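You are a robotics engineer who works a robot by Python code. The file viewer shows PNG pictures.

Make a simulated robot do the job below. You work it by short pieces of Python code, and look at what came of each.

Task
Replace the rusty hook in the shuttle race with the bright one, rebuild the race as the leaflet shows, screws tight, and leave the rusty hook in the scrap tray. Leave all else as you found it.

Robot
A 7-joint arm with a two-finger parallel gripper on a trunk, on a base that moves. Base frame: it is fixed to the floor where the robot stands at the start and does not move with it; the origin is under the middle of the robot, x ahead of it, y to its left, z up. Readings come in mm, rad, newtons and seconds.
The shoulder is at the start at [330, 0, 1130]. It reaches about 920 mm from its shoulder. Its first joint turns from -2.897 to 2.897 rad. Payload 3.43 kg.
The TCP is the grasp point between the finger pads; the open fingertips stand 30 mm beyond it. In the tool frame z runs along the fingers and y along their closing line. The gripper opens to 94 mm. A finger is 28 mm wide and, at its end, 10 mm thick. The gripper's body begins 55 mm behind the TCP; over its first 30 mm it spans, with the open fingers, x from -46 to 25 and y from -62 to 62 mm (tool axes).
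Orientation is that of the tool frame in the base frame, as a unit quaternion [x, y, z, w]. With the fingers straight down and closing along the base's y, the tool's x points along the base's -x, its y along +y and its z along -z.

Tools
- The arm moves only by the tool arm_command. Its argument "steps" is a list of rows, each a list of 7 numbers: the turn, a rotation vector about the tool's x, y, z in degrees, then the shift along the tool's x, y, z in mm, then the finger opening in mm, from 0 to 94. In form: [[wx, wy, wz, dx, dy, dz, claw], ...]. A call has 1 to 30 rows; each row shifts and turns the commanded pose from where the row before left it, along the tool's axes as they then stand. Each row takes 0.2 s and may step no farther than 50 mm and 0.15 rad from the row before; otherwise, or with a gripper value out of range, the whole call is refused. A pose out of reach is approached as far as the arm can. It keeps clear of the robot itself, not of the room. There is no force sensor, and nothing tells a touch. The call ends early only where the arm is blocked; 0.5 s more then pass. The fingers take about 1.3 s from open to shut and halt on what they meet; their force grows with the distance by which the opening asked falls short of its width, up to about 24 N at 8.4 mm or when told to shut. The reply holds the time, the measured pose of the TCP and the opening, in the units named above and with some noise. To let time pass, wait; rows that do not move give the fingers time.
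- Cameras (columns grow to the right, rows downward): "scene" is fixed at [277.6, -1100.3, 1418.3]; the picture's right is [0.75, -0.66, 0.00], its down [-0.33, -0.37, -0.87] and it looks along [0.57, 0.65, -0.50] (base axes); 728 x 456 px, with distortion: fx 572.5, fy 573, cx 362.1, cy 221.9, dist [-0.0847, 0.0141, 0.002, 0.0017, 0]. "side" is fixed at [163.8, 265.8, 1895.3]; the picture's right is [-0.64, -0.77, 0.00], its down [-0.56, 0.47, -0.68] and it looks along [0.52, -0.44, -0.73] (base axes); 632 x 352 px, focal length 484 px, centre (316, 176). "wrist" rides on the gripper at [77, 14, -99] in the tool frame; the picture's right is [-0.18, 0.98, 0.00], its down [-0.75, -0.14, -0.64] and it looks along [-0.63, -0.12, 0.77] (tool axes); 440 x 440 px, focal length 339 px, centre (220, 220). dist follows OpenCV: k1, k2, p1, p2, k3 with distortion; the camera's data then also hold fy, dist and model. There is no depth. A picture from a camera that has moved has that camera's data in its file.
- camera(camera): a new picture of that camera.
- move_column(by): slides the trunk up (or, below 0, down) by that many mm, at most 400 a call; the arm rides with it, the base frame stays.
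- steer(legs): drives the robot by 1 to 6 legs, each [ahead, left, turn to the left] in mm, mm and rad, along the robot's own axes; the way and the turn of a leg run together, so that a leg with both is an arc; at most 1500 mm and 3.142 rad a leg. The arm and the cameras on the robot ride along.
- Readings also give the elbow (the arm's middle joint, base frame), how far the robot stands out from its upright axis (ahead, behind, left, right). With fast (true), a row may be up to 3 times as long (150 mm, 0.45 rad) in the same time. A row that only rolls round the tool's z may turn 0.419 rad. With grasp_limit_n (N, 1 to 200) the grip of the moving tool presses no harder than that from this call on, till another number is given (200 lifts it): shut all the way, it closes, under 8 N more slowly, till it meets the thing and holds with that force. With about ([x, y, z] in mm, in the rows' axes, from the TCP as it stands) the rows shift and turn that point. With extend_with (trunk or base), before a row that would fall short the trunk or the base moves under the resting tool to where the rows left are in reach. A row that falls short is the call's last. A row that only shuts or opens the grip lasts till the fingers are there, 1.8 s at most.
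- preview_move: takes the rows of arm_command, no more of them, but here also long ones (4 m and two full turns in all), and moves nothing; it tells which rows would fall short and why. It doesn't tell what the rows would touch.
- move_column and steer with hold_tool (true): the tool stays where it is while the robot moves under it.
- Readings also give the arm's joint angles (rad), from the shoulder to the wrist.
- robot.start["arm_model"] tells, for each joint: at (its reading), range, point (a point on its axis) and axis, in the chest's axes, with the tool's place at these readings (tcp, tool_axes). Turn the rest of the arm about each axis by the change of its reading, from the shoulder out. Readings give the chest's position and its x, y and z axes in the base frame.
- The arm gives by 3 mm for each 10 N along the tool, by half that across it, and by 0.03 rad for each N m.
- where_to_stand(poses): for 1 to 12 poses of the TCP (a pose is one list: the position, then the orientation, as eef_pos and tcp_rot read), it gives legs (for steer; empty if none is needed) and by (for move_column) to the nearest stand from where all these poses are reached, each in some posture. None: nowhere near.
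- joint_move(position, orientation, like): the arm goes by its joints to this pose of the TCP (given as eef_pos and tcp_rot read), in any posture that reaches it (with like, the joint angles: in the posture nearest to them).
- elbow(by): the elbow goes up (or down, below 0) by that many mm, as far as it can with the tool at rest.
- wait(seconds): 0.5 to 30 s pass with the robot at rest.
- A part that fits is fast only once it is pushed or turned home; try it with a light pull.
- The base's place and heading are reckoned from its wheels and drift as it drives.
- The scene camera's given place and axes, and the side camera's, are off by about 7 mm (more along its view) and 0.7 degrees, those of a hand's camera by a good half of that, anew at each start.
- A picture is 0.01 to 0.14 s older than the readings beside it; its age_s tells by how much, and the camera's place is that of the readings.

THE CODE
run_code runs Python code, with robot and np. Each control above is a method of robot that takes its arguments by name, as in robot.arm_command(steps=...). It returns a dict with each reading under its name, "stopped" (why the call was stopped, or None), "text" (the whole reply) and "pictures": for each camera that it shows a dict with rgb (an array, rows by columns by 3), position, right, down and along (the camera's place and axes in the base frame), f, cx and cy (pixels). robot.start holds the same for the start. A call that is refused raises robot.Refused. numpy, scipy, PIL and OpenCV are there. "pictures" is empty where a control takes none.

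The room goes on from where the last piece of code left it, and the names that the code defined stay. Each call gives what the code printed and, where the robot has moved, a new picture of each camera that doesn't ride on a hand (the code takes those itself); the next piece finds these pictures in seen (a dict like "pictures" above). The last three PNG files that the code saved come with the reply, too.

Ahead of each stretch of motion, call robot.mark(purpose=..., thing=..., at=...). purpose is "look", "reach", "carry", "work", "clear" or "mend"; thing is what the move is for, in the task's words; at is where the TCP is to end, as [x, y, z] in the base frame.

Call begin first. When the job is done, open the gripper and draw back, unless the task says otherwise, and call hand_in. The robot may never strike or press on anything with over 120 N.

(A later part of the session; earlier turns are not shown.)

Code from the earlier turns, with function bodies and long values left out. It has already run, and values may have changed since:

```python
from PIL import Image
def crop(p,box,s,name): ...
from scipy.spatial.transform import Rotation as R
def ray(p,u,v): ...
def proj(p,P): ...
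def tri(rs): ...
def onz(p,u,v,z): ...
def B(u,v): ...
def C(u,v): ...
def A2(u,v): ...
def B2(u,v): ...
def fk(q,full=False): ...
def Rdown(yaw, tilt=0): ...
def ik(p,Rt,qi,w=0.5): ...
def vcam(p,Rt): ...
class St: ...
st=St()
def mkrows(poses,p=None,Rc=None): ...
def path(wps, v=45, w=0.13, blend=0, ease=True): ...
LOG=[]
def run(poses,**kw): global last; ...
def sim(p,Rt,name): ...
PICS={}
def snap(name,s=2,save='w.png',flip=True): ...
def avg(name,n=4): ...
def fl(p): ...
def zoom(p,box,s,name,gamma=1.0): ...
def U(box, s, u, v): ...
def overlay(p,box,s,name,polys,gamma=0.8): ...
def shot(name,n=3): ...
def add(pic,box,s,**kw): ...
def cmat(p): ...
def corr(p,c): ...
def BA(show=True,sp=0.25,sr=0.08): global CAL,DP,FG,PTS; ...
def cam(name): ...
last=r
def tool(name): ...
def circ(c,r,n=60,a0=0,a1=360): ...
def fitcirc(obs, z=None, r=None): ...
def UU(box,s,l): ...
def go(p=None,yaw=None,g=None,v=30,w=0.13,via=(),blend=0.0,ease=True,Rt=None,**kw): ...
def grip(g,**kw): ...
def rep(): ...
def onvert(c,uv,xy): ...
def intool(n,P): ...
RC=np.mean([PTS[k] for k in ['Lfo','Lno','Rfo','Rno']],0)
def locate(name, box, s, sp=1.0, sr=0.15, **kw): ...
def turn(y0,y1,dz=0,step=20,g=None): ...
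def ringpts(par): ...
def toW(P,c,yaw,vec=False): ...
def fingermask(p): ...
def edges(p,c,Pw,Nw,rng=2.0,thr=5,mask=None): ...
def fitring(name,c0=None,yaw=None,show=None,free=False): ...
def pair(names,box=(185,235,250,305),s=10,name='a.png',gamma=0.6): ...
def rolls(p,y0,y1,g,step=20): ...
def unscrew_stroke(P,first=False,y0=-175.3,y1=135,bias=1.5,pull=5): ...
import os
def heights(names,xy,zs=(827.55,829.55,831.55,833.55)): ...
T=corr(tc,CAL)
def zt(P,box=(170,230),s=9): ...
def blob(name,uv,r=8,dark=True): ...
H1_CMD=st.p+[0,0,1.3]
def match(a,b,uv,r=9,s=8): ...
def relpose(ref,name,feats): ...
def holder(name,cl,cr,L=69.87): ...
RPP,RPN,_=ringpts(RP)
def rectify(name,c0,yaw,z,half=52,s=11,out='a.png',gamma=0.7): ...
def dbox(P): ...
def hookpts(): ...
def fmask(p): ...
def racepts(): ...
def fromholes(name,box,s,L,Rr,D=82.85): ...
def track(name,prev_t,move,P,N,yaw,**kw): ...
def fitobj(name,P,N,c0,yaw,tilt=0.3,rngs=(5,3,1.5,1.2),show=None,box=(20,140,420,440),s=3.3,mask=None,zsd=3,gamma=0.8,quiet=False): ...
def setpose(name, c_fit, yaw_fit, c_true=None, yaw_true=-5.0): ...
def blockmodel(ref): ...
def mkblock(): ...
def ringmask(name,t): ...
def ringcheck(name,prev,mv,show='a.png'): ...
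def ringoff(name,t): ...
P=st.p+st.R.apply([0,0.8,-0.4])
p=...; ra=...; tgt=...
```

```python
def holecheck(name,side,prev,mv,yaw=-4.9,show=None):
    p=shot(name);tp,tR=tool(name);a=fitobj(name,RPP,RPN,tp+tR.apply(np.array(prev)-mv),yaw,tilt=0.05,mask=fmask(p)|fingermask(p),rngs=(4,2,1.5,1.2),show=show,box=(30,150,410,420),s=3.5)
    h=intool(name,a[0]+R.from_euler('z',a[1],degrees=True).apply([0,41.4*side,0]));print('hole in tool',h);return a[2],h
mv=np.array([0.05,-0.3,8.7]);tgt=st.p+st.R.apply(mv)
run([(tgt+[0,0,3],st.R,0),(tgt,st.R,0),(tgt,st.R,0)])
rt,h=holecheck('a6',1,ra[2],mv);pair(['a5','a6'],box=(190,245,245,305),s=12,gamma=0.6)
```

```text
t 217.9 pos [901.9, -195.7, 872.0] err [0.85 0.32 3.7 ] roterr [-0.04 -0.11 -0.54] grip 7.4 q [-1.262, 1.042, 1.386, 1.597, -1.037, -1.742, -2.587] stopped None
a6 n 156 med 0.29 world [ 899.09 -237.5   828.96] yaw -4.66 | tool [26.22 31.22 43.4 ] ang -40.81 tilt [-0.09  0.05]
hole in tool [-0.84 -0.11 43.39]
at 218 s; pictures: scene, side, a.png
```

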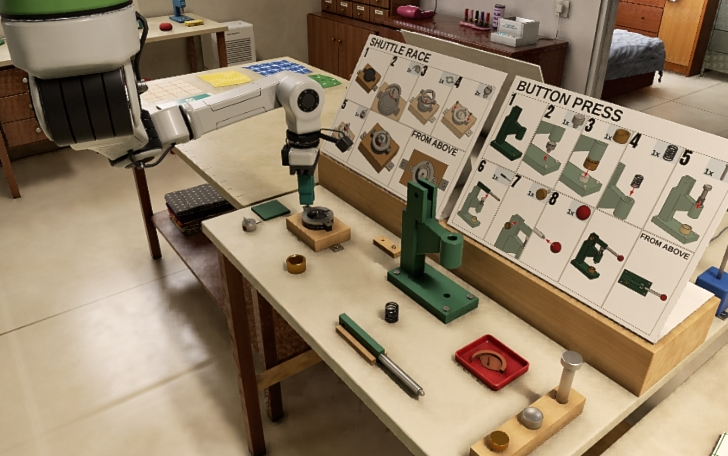

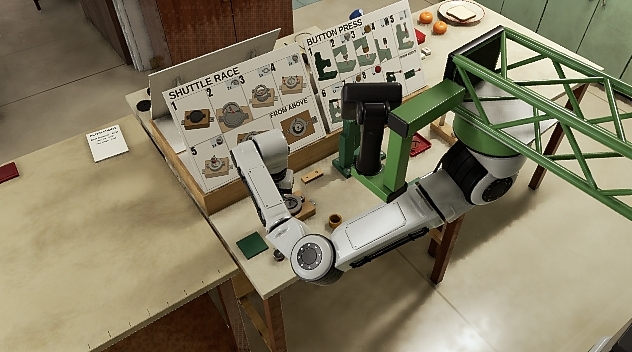

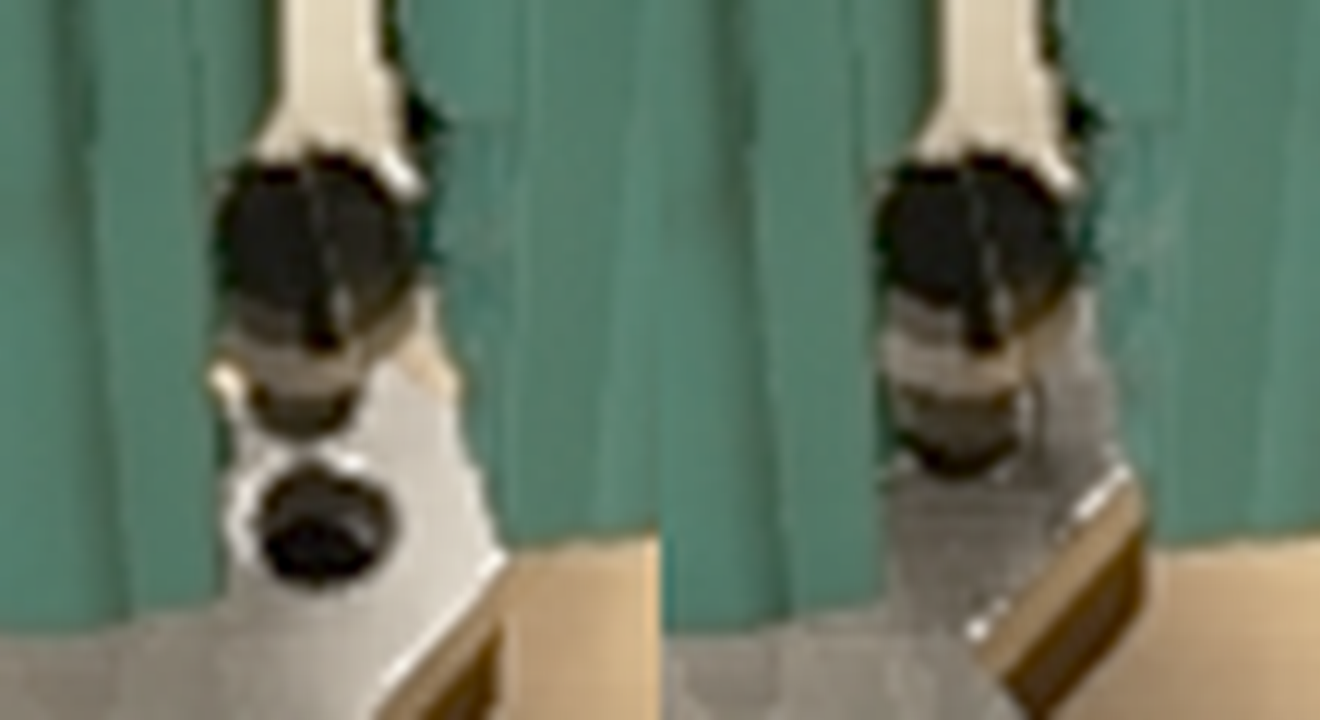

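```python
import inspect
print(st.p, st.g)
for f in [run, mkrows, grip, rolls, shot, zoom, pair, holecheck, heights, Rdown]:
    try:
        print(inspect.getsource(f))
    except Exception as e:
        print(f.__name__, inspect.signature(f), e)
p=shot('b0')
print(type(p))
```

```text
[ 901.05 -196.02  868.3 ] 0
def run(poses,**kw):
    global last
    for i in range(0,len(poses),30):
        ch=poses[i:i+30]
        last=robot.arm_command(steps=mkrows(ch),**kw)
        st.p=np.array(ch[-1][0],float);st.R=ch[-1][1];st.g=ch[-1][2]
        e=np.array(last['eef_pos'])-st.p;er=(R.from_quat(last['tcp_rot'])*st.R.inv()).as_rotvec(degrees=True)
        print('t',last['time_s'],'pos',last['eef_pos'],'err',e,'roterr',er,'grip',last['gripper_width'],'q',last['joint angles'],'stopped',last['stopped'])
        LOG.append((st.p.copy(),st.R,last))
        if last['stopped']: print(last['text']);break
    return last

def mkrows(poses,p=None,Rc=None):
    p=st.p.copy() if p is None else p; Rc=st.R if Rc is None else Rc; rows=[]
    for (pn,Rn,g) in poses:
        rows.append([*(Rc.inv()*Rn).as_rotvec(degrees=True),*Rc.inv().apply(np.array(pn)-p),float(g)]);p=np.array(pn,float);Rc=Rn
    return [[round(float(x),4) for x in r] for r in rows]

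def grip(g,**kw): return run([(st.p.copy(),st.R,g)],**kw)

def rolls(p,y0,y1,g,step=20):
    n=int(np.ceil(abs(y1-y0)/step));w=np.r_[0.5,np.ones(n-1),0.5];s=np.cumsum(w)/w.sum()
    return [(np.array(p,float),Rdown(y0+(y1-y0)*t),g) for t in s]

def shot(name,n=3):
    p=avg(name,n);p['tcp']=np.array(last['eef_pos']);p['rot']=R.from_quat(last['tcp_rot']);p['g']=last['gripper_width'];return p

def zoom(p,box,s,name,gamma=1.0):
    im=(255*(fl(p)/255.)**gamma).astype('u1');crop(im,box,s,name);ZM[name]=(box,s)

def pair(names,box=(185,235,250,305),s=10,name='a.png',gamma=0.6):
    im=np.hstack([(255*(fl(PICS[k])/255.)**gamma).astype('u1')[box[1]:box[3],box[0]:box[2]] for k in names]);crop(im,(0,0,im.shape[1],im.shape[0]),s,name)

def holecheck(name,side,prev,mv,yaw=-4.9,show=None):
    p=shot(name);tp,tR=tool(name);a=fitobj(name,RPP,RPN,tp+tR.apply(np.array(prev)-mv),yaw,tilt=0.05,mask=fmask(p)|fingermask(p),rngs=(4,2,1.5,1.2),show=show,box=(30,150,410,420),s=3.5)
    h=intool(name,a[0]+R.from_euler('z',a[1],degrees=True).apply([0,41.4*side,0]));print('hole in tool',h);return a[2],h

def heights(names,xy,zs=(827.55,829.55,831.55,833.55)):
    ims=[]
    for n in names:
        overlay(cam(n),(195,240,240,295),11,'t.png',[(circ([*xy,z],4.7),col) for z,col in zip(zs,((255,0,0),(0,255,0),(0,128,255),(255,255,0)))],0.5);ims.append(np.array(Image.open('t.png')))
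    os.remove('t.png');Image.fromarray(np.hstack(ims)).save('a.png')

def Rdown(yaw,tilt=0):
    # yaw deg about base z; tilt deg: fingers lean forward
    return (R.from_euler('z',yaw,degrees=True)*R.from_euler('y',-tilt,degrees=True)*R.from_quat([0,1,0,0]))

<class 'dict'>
at 218 s; pictures: none, as the robot has not moved
```

```python
p=PICS['b0']
print(p['rgb'].shape,p['tcp'],p['g'])
zoom(p,(0,0,440,440),2,'a.png',0.8)
zoom(p,(160,200,290,330),7,'b.png',0.6)
rt2,h2=holecheck('b0',1,rt,np.zeros(3),show='c.png')
print(rt,h,rt2,h2)
```

```text
(440, 440, 3) [ 901.9 -195.7  872. ] 7.4
b0 n 155 med 0.29 world [ 899.08 -237.49  828.95] yaw -4.66 | tool [26.22 31.22 43.41] ang -40.81 tilt [-0.09  0.04]
hole in tool [-0.84 -0.11 43.4 ]
[26.22 31.22 43.4 ] [-0.84 -0.11 43.39] [26.22 31.22 43.41] [-0.84 -0.11 43.4 ]
at 218 s; pictures: a.png, b.png, c.png
```

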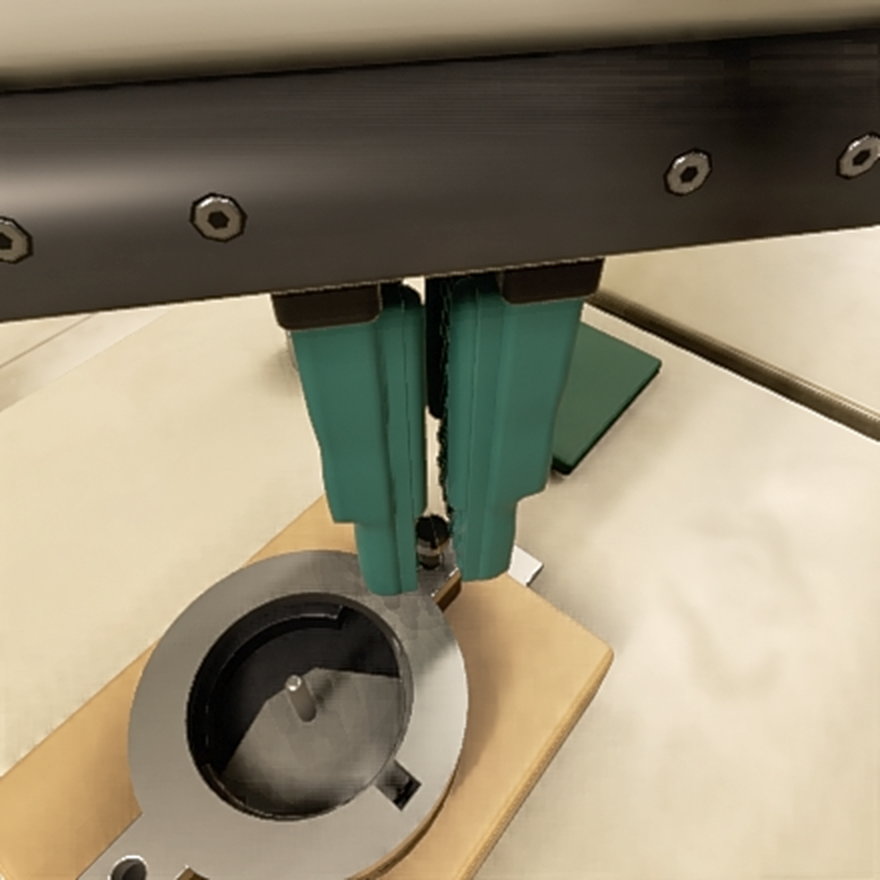

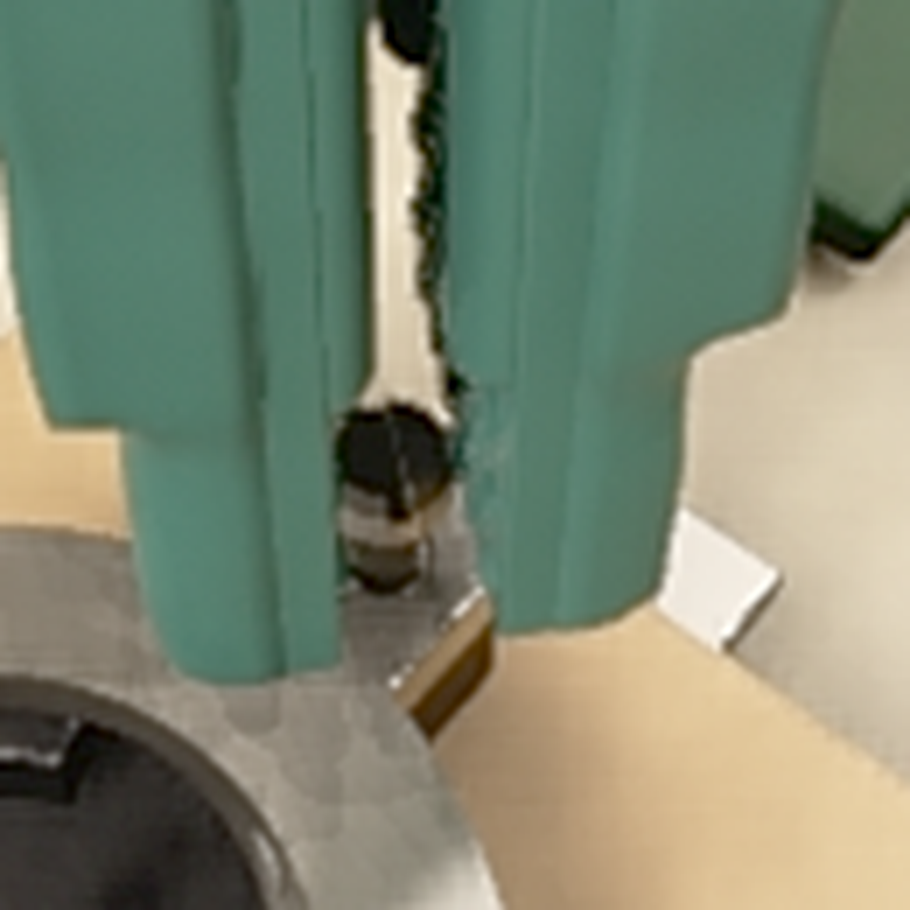

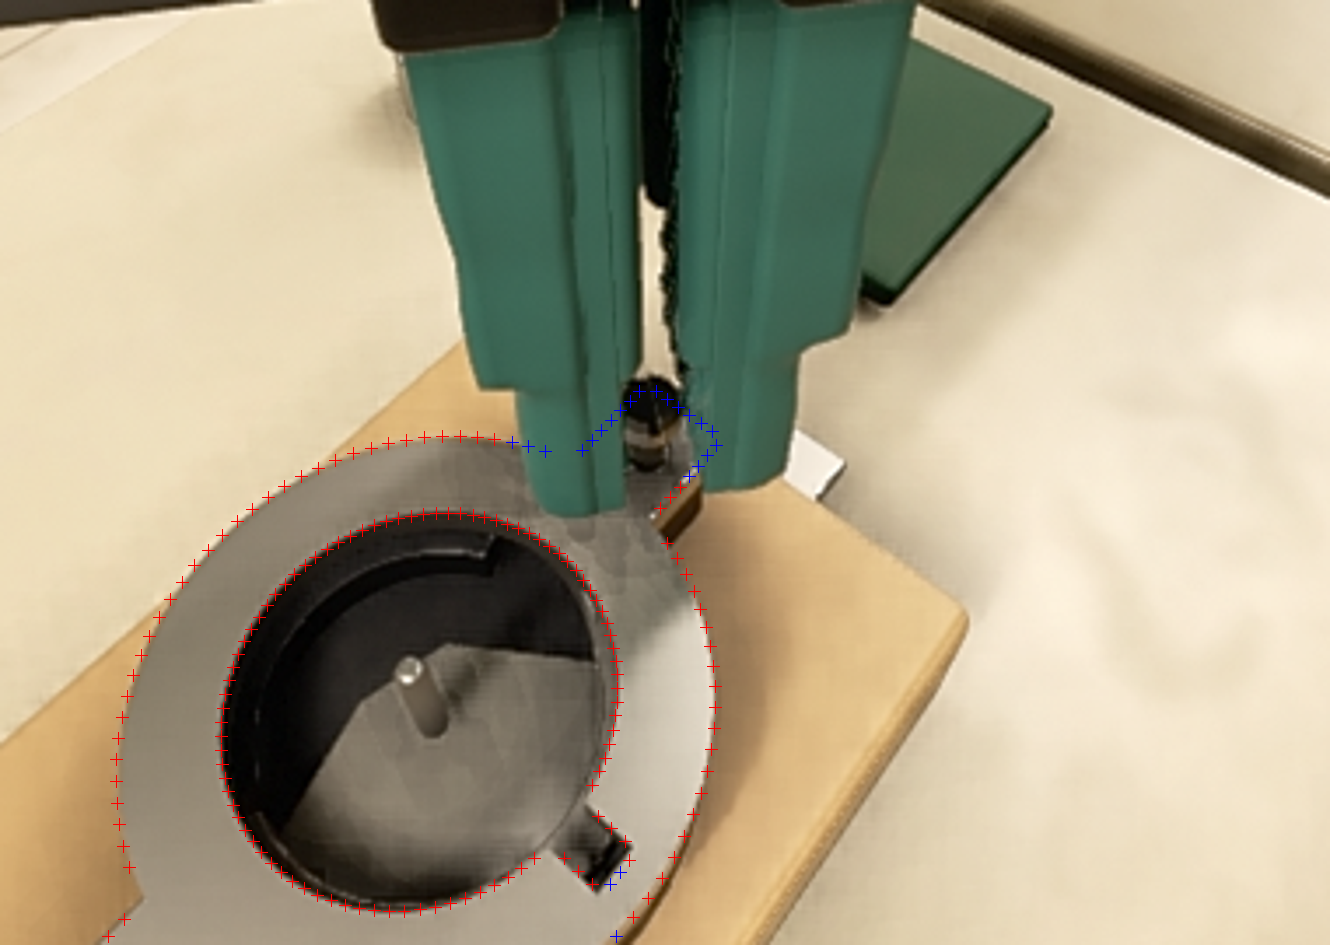

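```python
p1=st.p+st.R.apply([-0.6,0.4,0.5]); p2=st.p+st.R.apply([-0.6,0.4,4]); p3=st.p+st.R.apply([-0.6,0.4,8.0])
robot.mark(purpose='carry',thing='left screw',at=[float(x) for x in p3])
run([(p1,st.R,0),(p2,st.R,0),(p3,st.R,0)])
rt3,h3=holecheck('b1',1,rt2,np.array([-0.6,0.4,8.0]))
pair(['b0','b1'],box=(185,235,250,305),s=10)
print(st.p)
```

```text
t 218.8 pos [901.1, -195.4, 868.0] err [0.76 0.48 7.7 ] roterr [-0.13 -0.32 -0.43] grip 7.5 q [-1.265, 1.033, 1.388, 1.595, -1.03, -1.735, -2.583] stopped None
b1 n 159 med 0.29 world [ 898.91 -236.97  826.34] yaw -4.68 | tool [26.78 30.76 39.85] ang -40.74 tilt [-0.29  0.04]
hole in tool [-0.24 -0.61 39.75]
[ 900.34 -195.88  860.3 ]
at 219 s; pictures: scene, side, a.png
```

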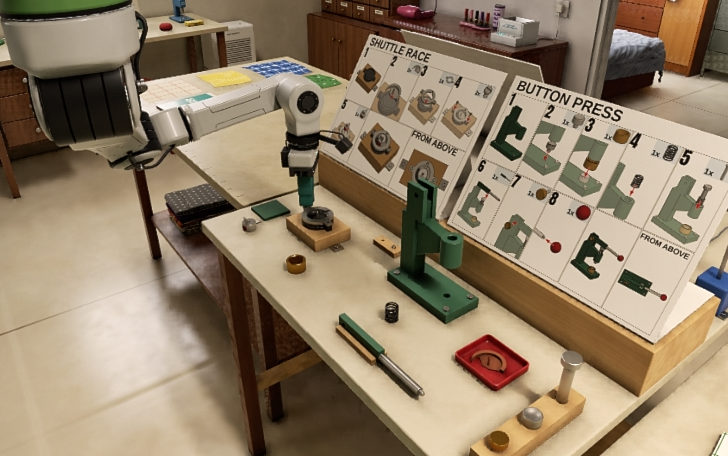

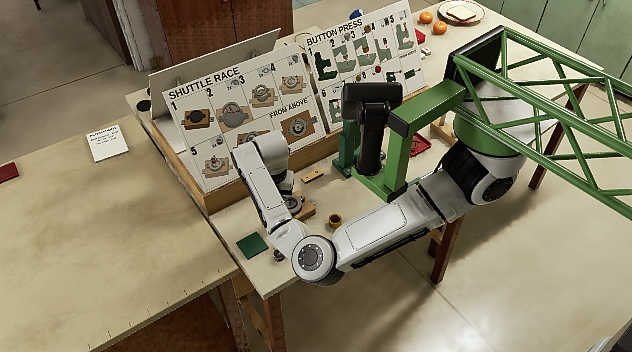

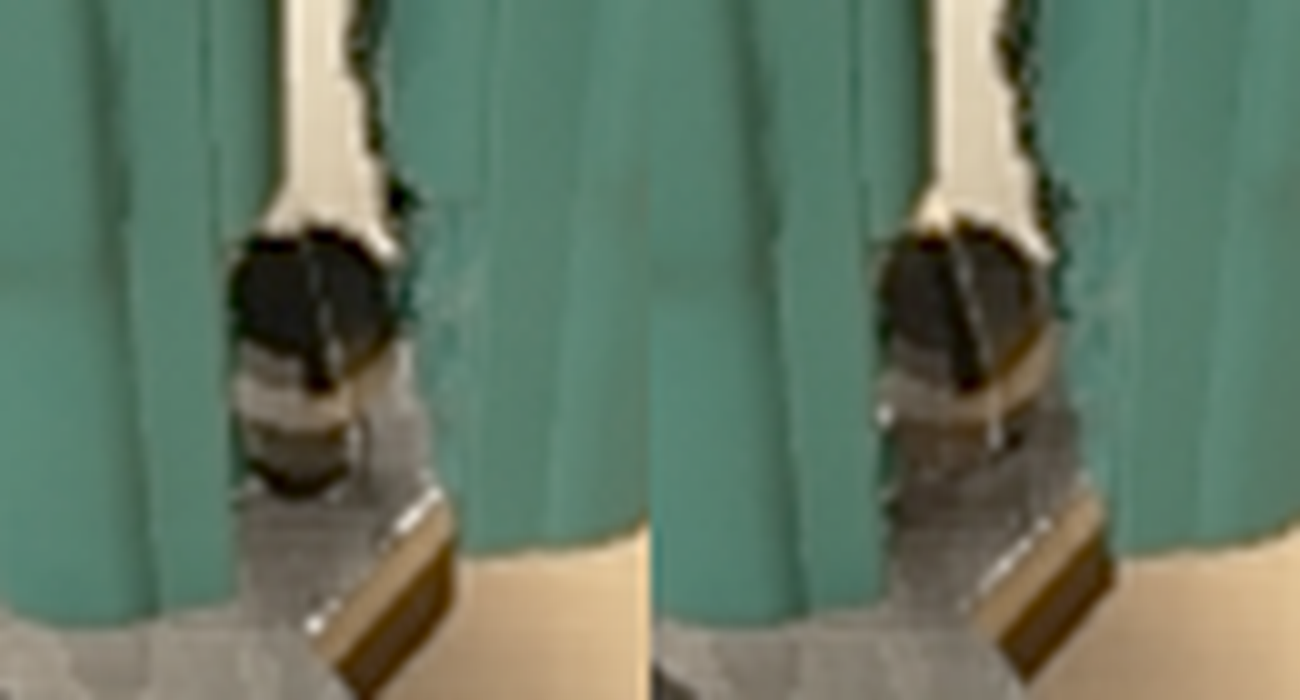

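```python
print(list(PICS.keys()))
shot('b1x',8)
pair(['b0','b1x'],box=(198,250,236,295),s=18,gamma=0.5)
```

```text
['leaf', 'leaf2', 'r1', 'r2', 'r3', 'case_in', 'case_up', 'case_dn', 'case_rel', 'sL1', 'sL2', 'sL3', 'sL4', 'sL5', 'sL6', 'sL7', 'sL8', 'sL9', 'sL10', 'sL11', 'sL12', 'sL13', 'h1', 'h2', 'h3', 'h4', 'sR1', 'sR2', 'sR3', 'sR4', 'sR5', 'sR6', 'sR7', 'sR8', 'sR9', 'h5', 'h6', 'h7', 'h8', 'g1', 'g2', 'g3', 'g4', 'g5', 'g6', 'k1', 'k2', 'k3', 'k4', 't1', 't2', 't3', 'n1', 'n2', 'n3', 'n4', 'n5', 'n5b', 'n6', 'n7', 'n8', 'n9', 'n10', 'm1', 'm2', 'm3', 'm4', 'g7', 'g8', 'g9', 'g10', 'g11', 'g12', 'g13', 'g14', 'a1', 'a2', 'a3', 'a4', 'a5', 'a6', 'b0', 'b1']
at 219 s; pictures: a.png
```

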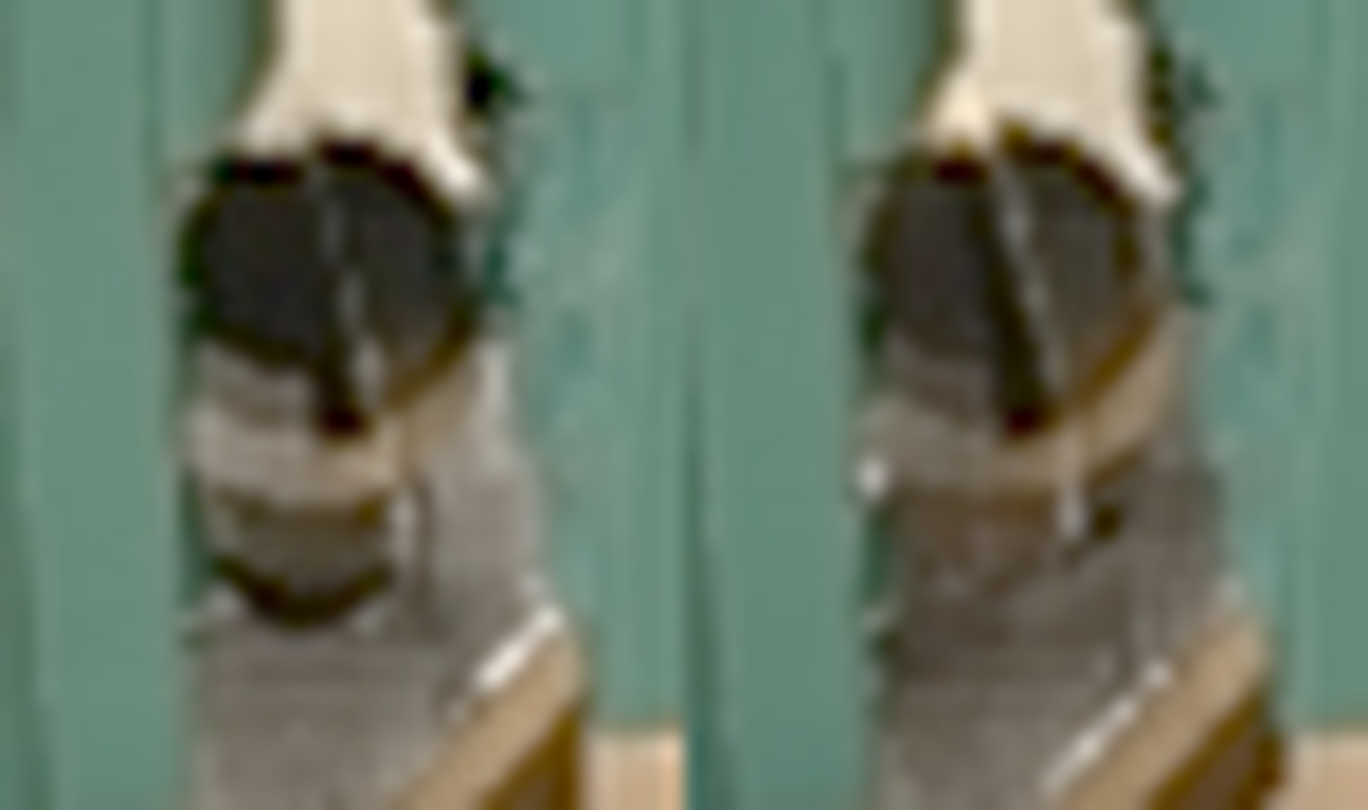

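```python
pair(['a2','a3','a4','a5','a6'],box=(198,250,236,295),s=8,gamma=0.5,name='a.png')
pair(['sL9','sL10','sL11','sL12','sL13'],box=(198,250,236,300),s=8,gamma=0.5,name='b.png')
pair(['sR5','sR6','sR7','sR8','sR9'],box=(198,250,236,300),s=8,gamma=0.5,name='c.png')
for k in ['a1','a2','a3','a4','a5','a6','sL9','sL10','sL11','sL12','sL13','sR5','sR6','sR7','sR8','sR9']:
    print(k,PICS[k]['cp'],PICS[k].get('tcp'),PICS[k].get('g'),(PICS[k]['cR']*Rdown(0).inv()).as_rotvec(degrees=True).round(1))
```

```text
a1 [ 972.99 -360.93  837.2 ] [ 972.5 -360.4  837.9] 19.9 [ 0.   0.  -5.3]
a2 [ 973.5  -361.88  821.2 ] [ 972.2 -363.   823.4] 15.0 [ 0.   0.  -5.3]
a3 [ 973.58 -361.08  821.6 ] [ 975.1 -361.5  823.4] 7.5 [ 0.   0.  -5.3]
a4 [ 973.58 -361.08  842.6 ] [ 973.5 -362.1  842.8] 7.4 [ 0.   0.  -5.3]
a5 [ 900.8 -196.2  877. ] [ 901.2 -197.   878.9] 7.4 [  0.   0. 135.]
a6 [ 901.05 -196.02  868.3 ] [ 901.9 -195.7  872. ] 7.4 [  0.   0. 135.]
sL9 [ 900.64 -196.79  862.5 ] [ 901.4 -196.   861.4] 8.0 [  0.   0. 135.]
sL10 [ 900.64 -196.79  864.  ] [ 900.8 -195.4  861.8] 8.2 [  0.   0. 135.]
sL11 [ 900.64 -196.79  863.5 ] [ 900.3 -196.   860.1] 7.8 [  0.   0. 135.]
sL12 [ 900.4 -196.3  864.3] [ 900.2 -197.3  865.2] 8.0 [  0.   0. 135.]
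sL13 [ 900.4 -196.3  888.3] [ 901.1 -196.1  889.2] 8.0 [  0.   0. 135.]
sR5 [ 893.94 -277.9   858.3 ] [ 893.8 -276.9  860.5] 7.8 [  0.   0. 130.]
sR6 [ 893.94 -277.9   858.75] [ 893.3 -276.9  859. ] 7.9 [  0.   0. 130.]
sR7 [ 893.94 -277.9   864.7 ] [ 893.4 -279.2  862.7] 8.0 [  0.   0. 130.]
sR8 [ 893.94 -277.9   865.7 ] [ 893.7 -278.8  865.5] 7.8 [  0.   0. 130.]
sR9 [ 893.94 -277.9   889.7 ] [ 893.9 -278.   890.1] 7.8 [  0.   0. 130.]
at 219 s; pictures: a.png, b.png, c.png
```

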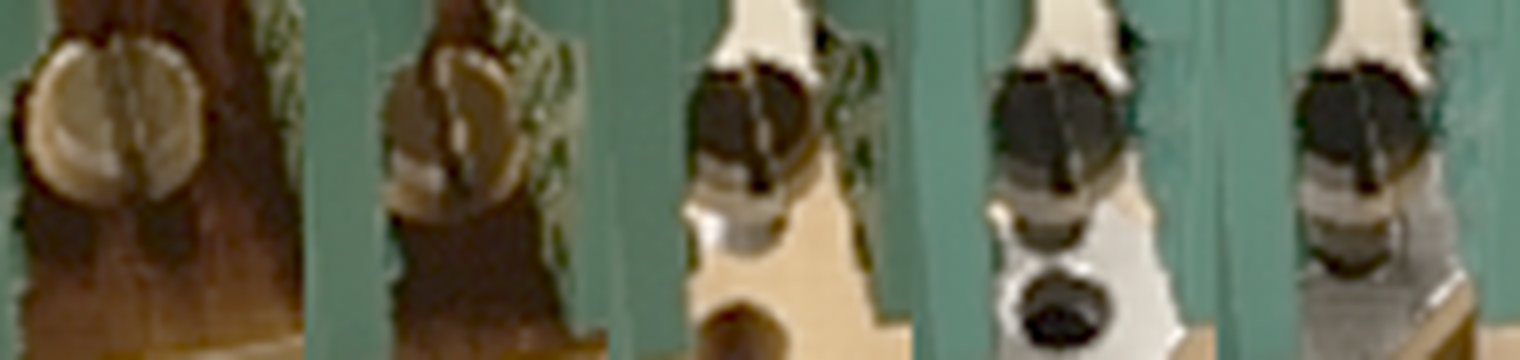

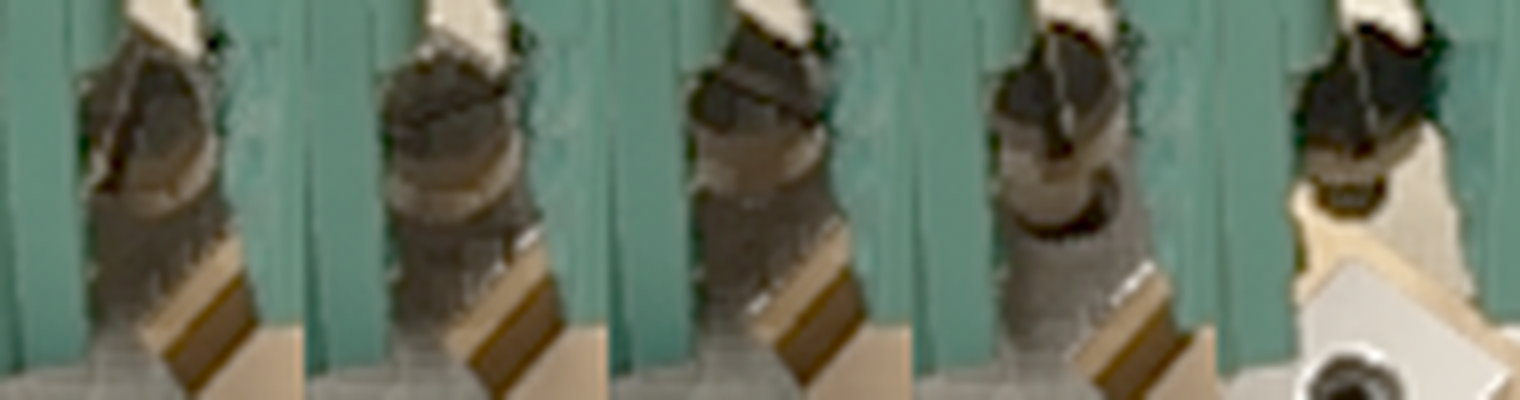

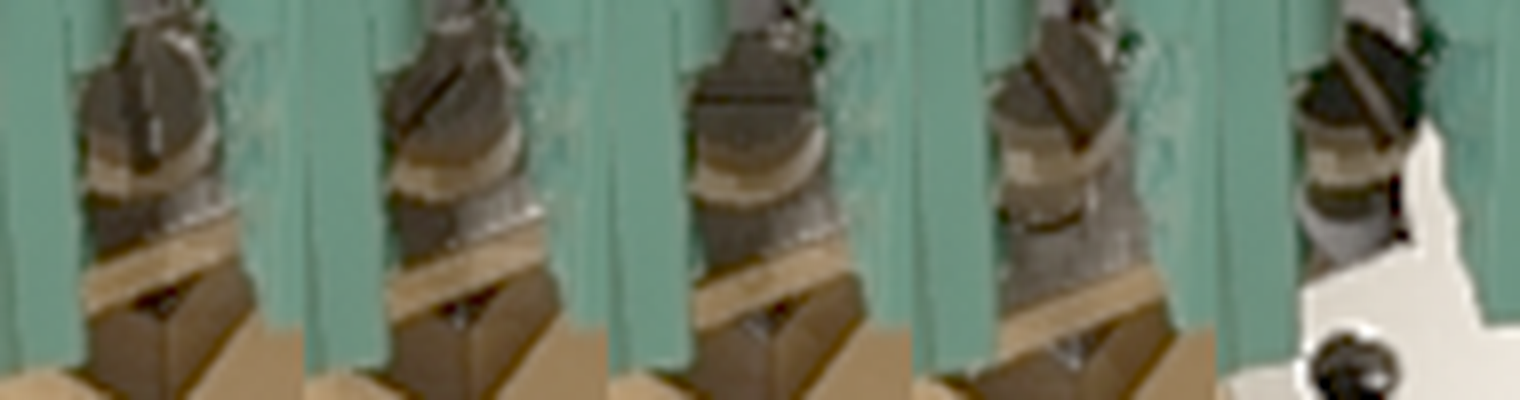

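```python
print(T.keys())
def tov(name,polys,box=(198,250,236,298),s=14,gamma=0.5):
    p=dict(T);p['rgb']=PICS[name]['rgb']
    overlay(p,box,s,'t.png',polys,gamma);im=np.array(Image.open('t.png'));os.remove('t.png');return im
def ringtool(name,prev):
    p=PICS[name];tp,tR=tool(name);a=fitobj(name,RPP,RPN,tp+tR.apply(np.array(prev)),-4.9,tilt=0.05,mask=fmask(p)|fingermask(p),rngs=(4,2,1.5,1.2),show=None)
    return a
a5=ringtool('a5',[26,31,51.5]);h5=intool('a5',a5[0]+R.from_euler('z',a5[1],degrees=True).apply([0,41.4,0]));print(h5)
RED,GRN,BLU,YEL=(255,0,0),(0,255,0),(0,128,255),(255,255,0)
ims=[tov('a5',[(circ(h5,3.3),RED),(circ(h5+[0,0.57,5.15],2.5),YEL),(circ([-0.2,-0.2,41],2.7),GRN),(circ([-0.2,-0.2,32.2],4.7),BLU),(circ([-0.2,-0.2,27.5],4.7),BLU)]),
tov('b0',[(circ(h2,3.3),RED),(circ([-0.2,-0.2,41],2.7),GRN),(circ([-0.2,-0.2,32.2],4.7),BLU)]),
tov('b1x',[(circ(h3,3.3),RED),(circ([-0.2,-0.2,39.75],2.7),GRN),(circ([-0.2,-0.2,32.2],4.7),BLU)])]
Image.fromarray(np.hstack(ims)).save('a.png')
```

```text
dict_keys(['position', 'right', 'down', 'along', 'f', 'cx', 'cy'])
a5 n 161 med 0.21 world [ 900.7  -236.92  828.46] yaw -4.75 | tool [26.74 30.61 51.79] ang -40.5 tilt [-0.12  0.02]
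[-0.15 -0.87 51.75]
at 219 s; pictures: a.png
```

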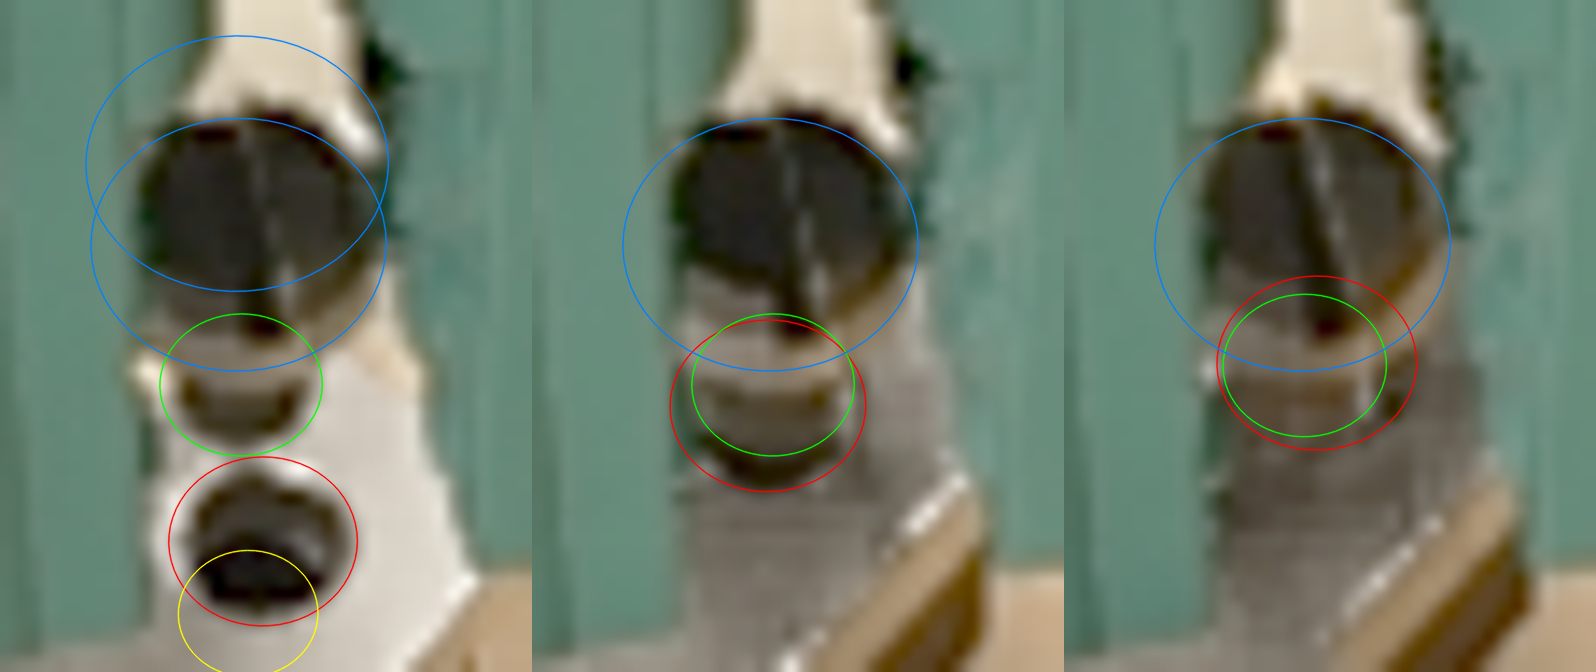

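```python
p0=st.p.copy()
p1=p0+st.R.apply([0,0,-4.5]); p2=p0+st.R.apply([-0.6,-0.5,-5.8])
robot.mark(purpose='mend',thing='left screw',at=[float(x) for x in p2])
run([(p1,st.R,0),(p2,st.R,0)])
rt4,h4=holecheck('b2',1,rt3,np.array([-0.6,-0.5,-1.3]))
ims=[tov(n,[(circ(h+[0.08,-0.07,0],2.8),RED),(circ([0.43,-0.2,40.05],2.25),GRN)]) for n,h in (('b0',h2),('b1x',h3),('b2',h4))]
Image.fromarray(np.hstack(ims)).save('a.png')
pair(['b0','b1x','b2'],box=(198,250,236,298),s=14,gamma=0.5,name='b.png')
print(st.p)
```

```text
t 219.4 pos [900.9, -194.8, 867.7] err [0.63 0.3  1.6 ] roterr [ 0.06 -0.15 -0.28] grip 7.5 q [-1.267, 1.033, 1.386, 1.597, -1.03, -1.74, -2.581] stopped None
b2 n 155 med 0.28 world [ 898.96 -237.49  828.62] yaw -4.64 | tool [27.9  31.07 40.14] ang -40.85 tilt [-0.2   0.03]
hole in tool [ 0.82 -0.25 40.08]
[ 900.27 -195.1   866.1 ]
at 219 s; pictures: scene, side, a.png, b.png
```

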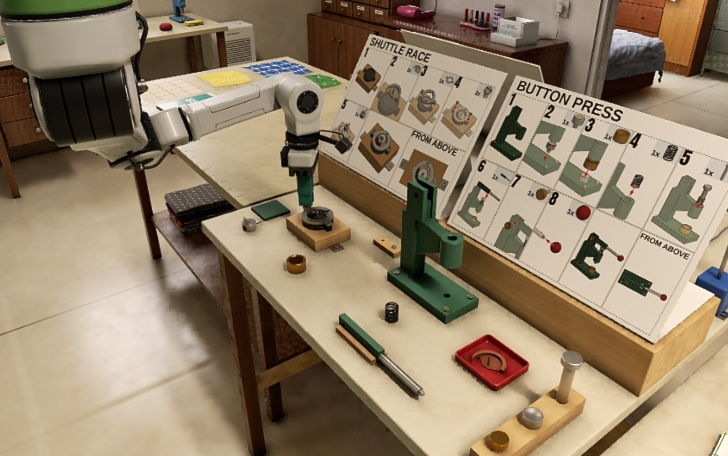

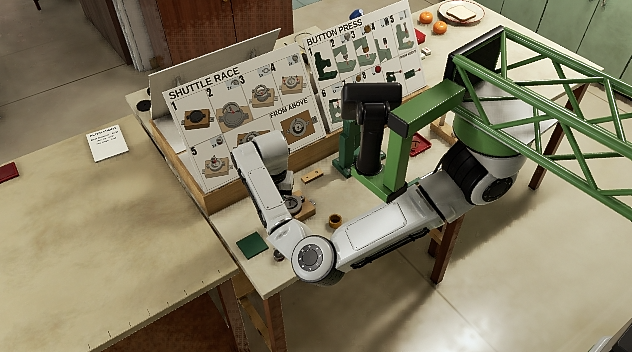

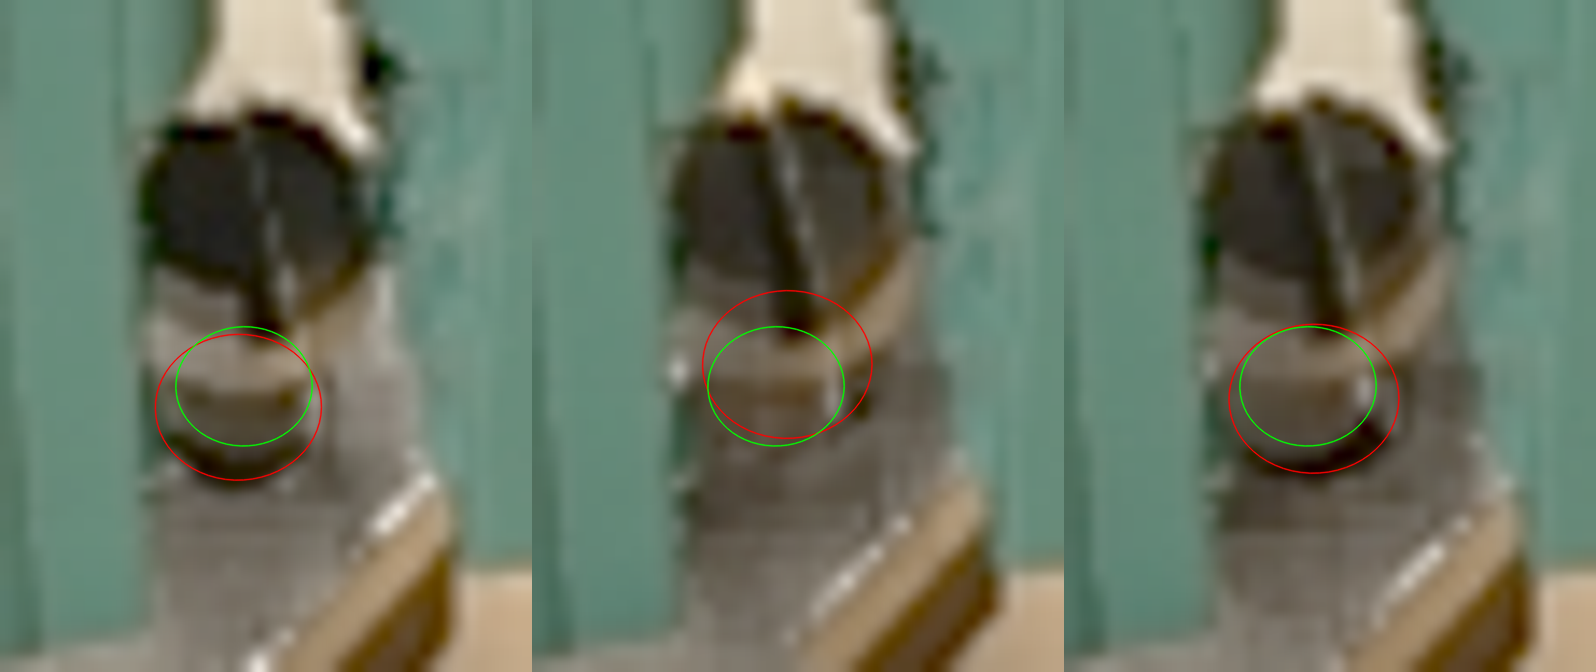

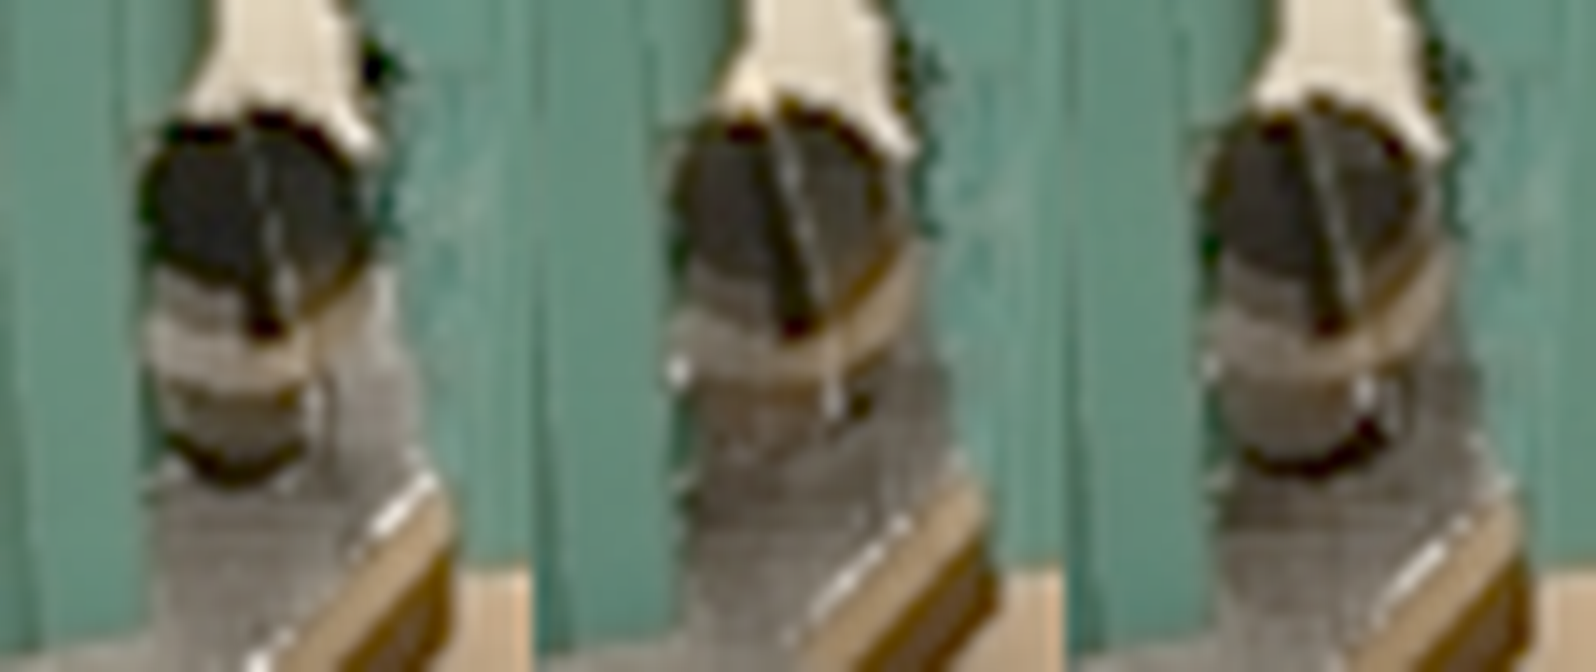

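```python
p0=st.p.copy()
p1=p0+st.R.apply([0,-0.2,1.5]); p2=p0+st.R.apply([0,-0.2,5.3])
robot.mark(purpose='carry',thing='left screw',at=[float(x) for x in p2])
run([(p1,st.R,0),(p2,st.R,0)])
rt5,h5=holecheck('b3',1,rt4,np.array([0,-0.2,4]))
pair(['b1x','b2','b3'],box=(198,250,236,298),s=14,gamma=0.5,name='b.png')
print(st.p)
```

```text
t 220.1 pos [900.6, -195.1, 862.4] err [ 0.19 -0.14  1.6 ] roterr [ 0.06 -0.15 -0.28] grip 7.6 q [-1.269, 1.026, 1.391, 1.59, -1.021, -1.733, -2.576] stopped None
b3 n 155 med 0.29 world [ 899.76 -236.79  827.93] yaw -4.49 | tool [28.11 31.11 35.02] ang -40.94 tilt [0.   0.02]
hole in tool [ 0.98 -0.16 35.04]
[ 900.41 -194.96  860.8 ]
at 220 s; pictures: scene, side, b.png
```

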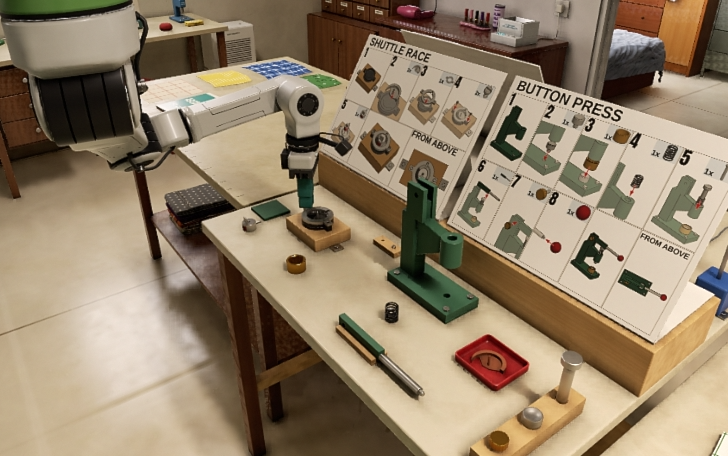

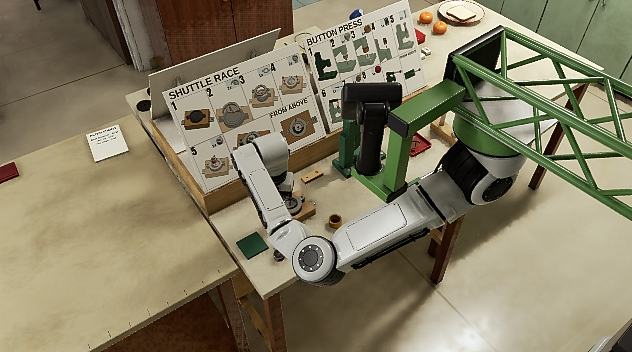

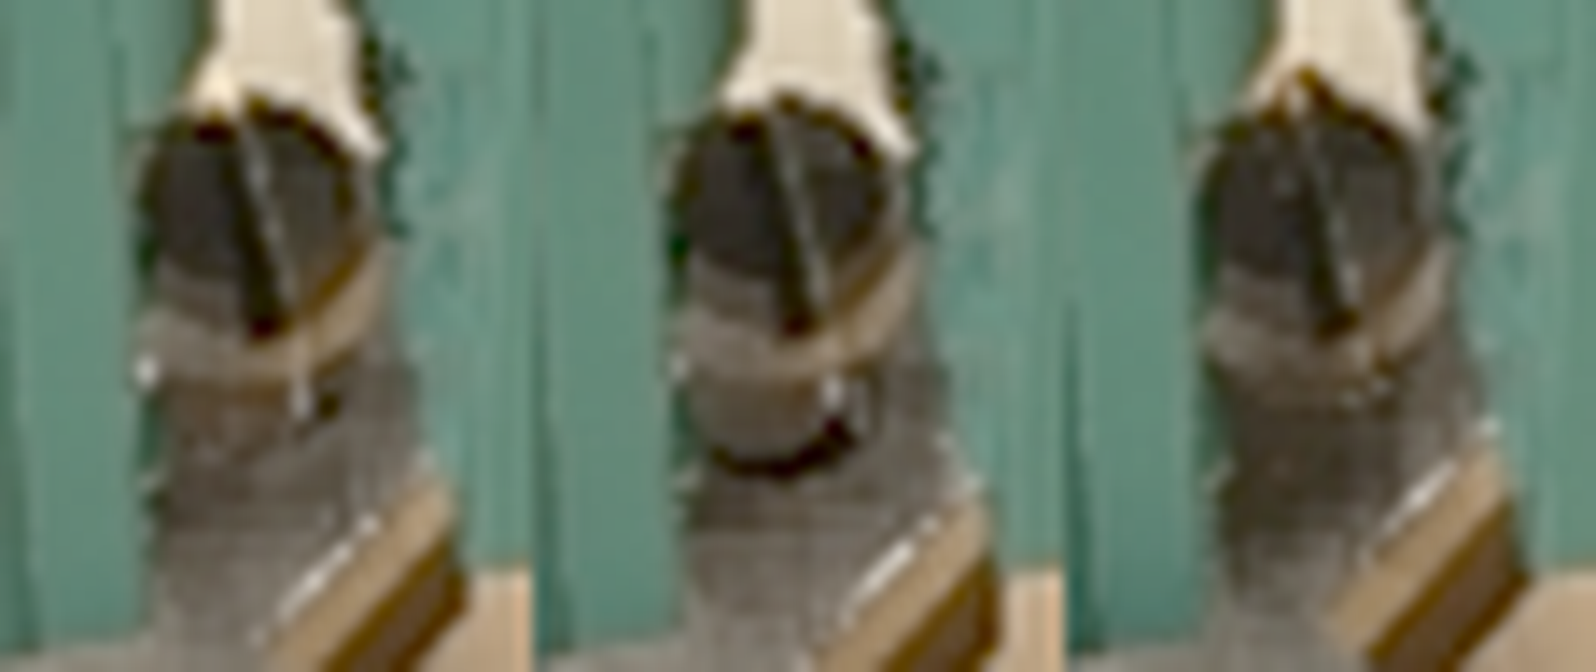

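```python
def roll_about(ab,y0,y1,g,dz=0.0,step=20):
    global last
    n=int(np.ceil(abs(y1-y0)/step));w=np.r_[0.5,np.ones(n-1),0.5];w=w/w.sum()
    rows=([[0,0,0,0,0,float(dz),g]] if dz else [])+[[0,0,round(float(-(y1-y0)*t),4),0,0,0,g] for t in w]
    last=robot.arm_command(steps=rows,about=[float(a) for a in ab])
    c=st.p+st.R.apply(ab)+st.R.apply([0,0,dz]);st.R=Rdown(y1);st.p=c-st.R.apply(ab);st.g=g
    e=np.array(last['eef_pos'])-st.p;er=(R.from_quat(last['tcp_rot'])*st.R.inv()).as_rotvec(degrees=True)
    print('t',last['time_s'],'pos',last['eef_pos'],'err',e,'roterr',er,'grip',last['gripper_width'],'q',last['joint angles'],'stopped',last['stopped'])
    LOG.append((st.p.copy(),st.R,last))
print((Rdown(135).inv()*Rdown(120)).as_rotvec(degrees=True))
robot.mark(purpose='work',thing='left screw',at=[901.0,-196.0,859.3])
try:
    roll_about(np.array([0.9,0.1,0]),135,-175.3,0,dz=1.5)
except robot.Refused as e:
    print('refused',e)
print(st.p)
p=shot('b4')
zoom(p,(0,0,440,440),2,'a.png',0.8)
pair(['b3','b4'],box=(198,250,236,298),s=14,gamma=0.5,name='b.png')
```

```text
[ 0.  0. 15.]
t 224.0 pos [900.8, -195.4, 861.5] err [0.73 0.24 2.2 ] roterr [ 0.    0.   -0.46] grip 7.4 q [-1.22, 1.433, 1.843, 1.559, -1.433, -1.3, 2.691] stopped None
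[ 900.07 -195.64  859.3 ]
at 224 s; pictures: scene, side, a.png, b.png
```

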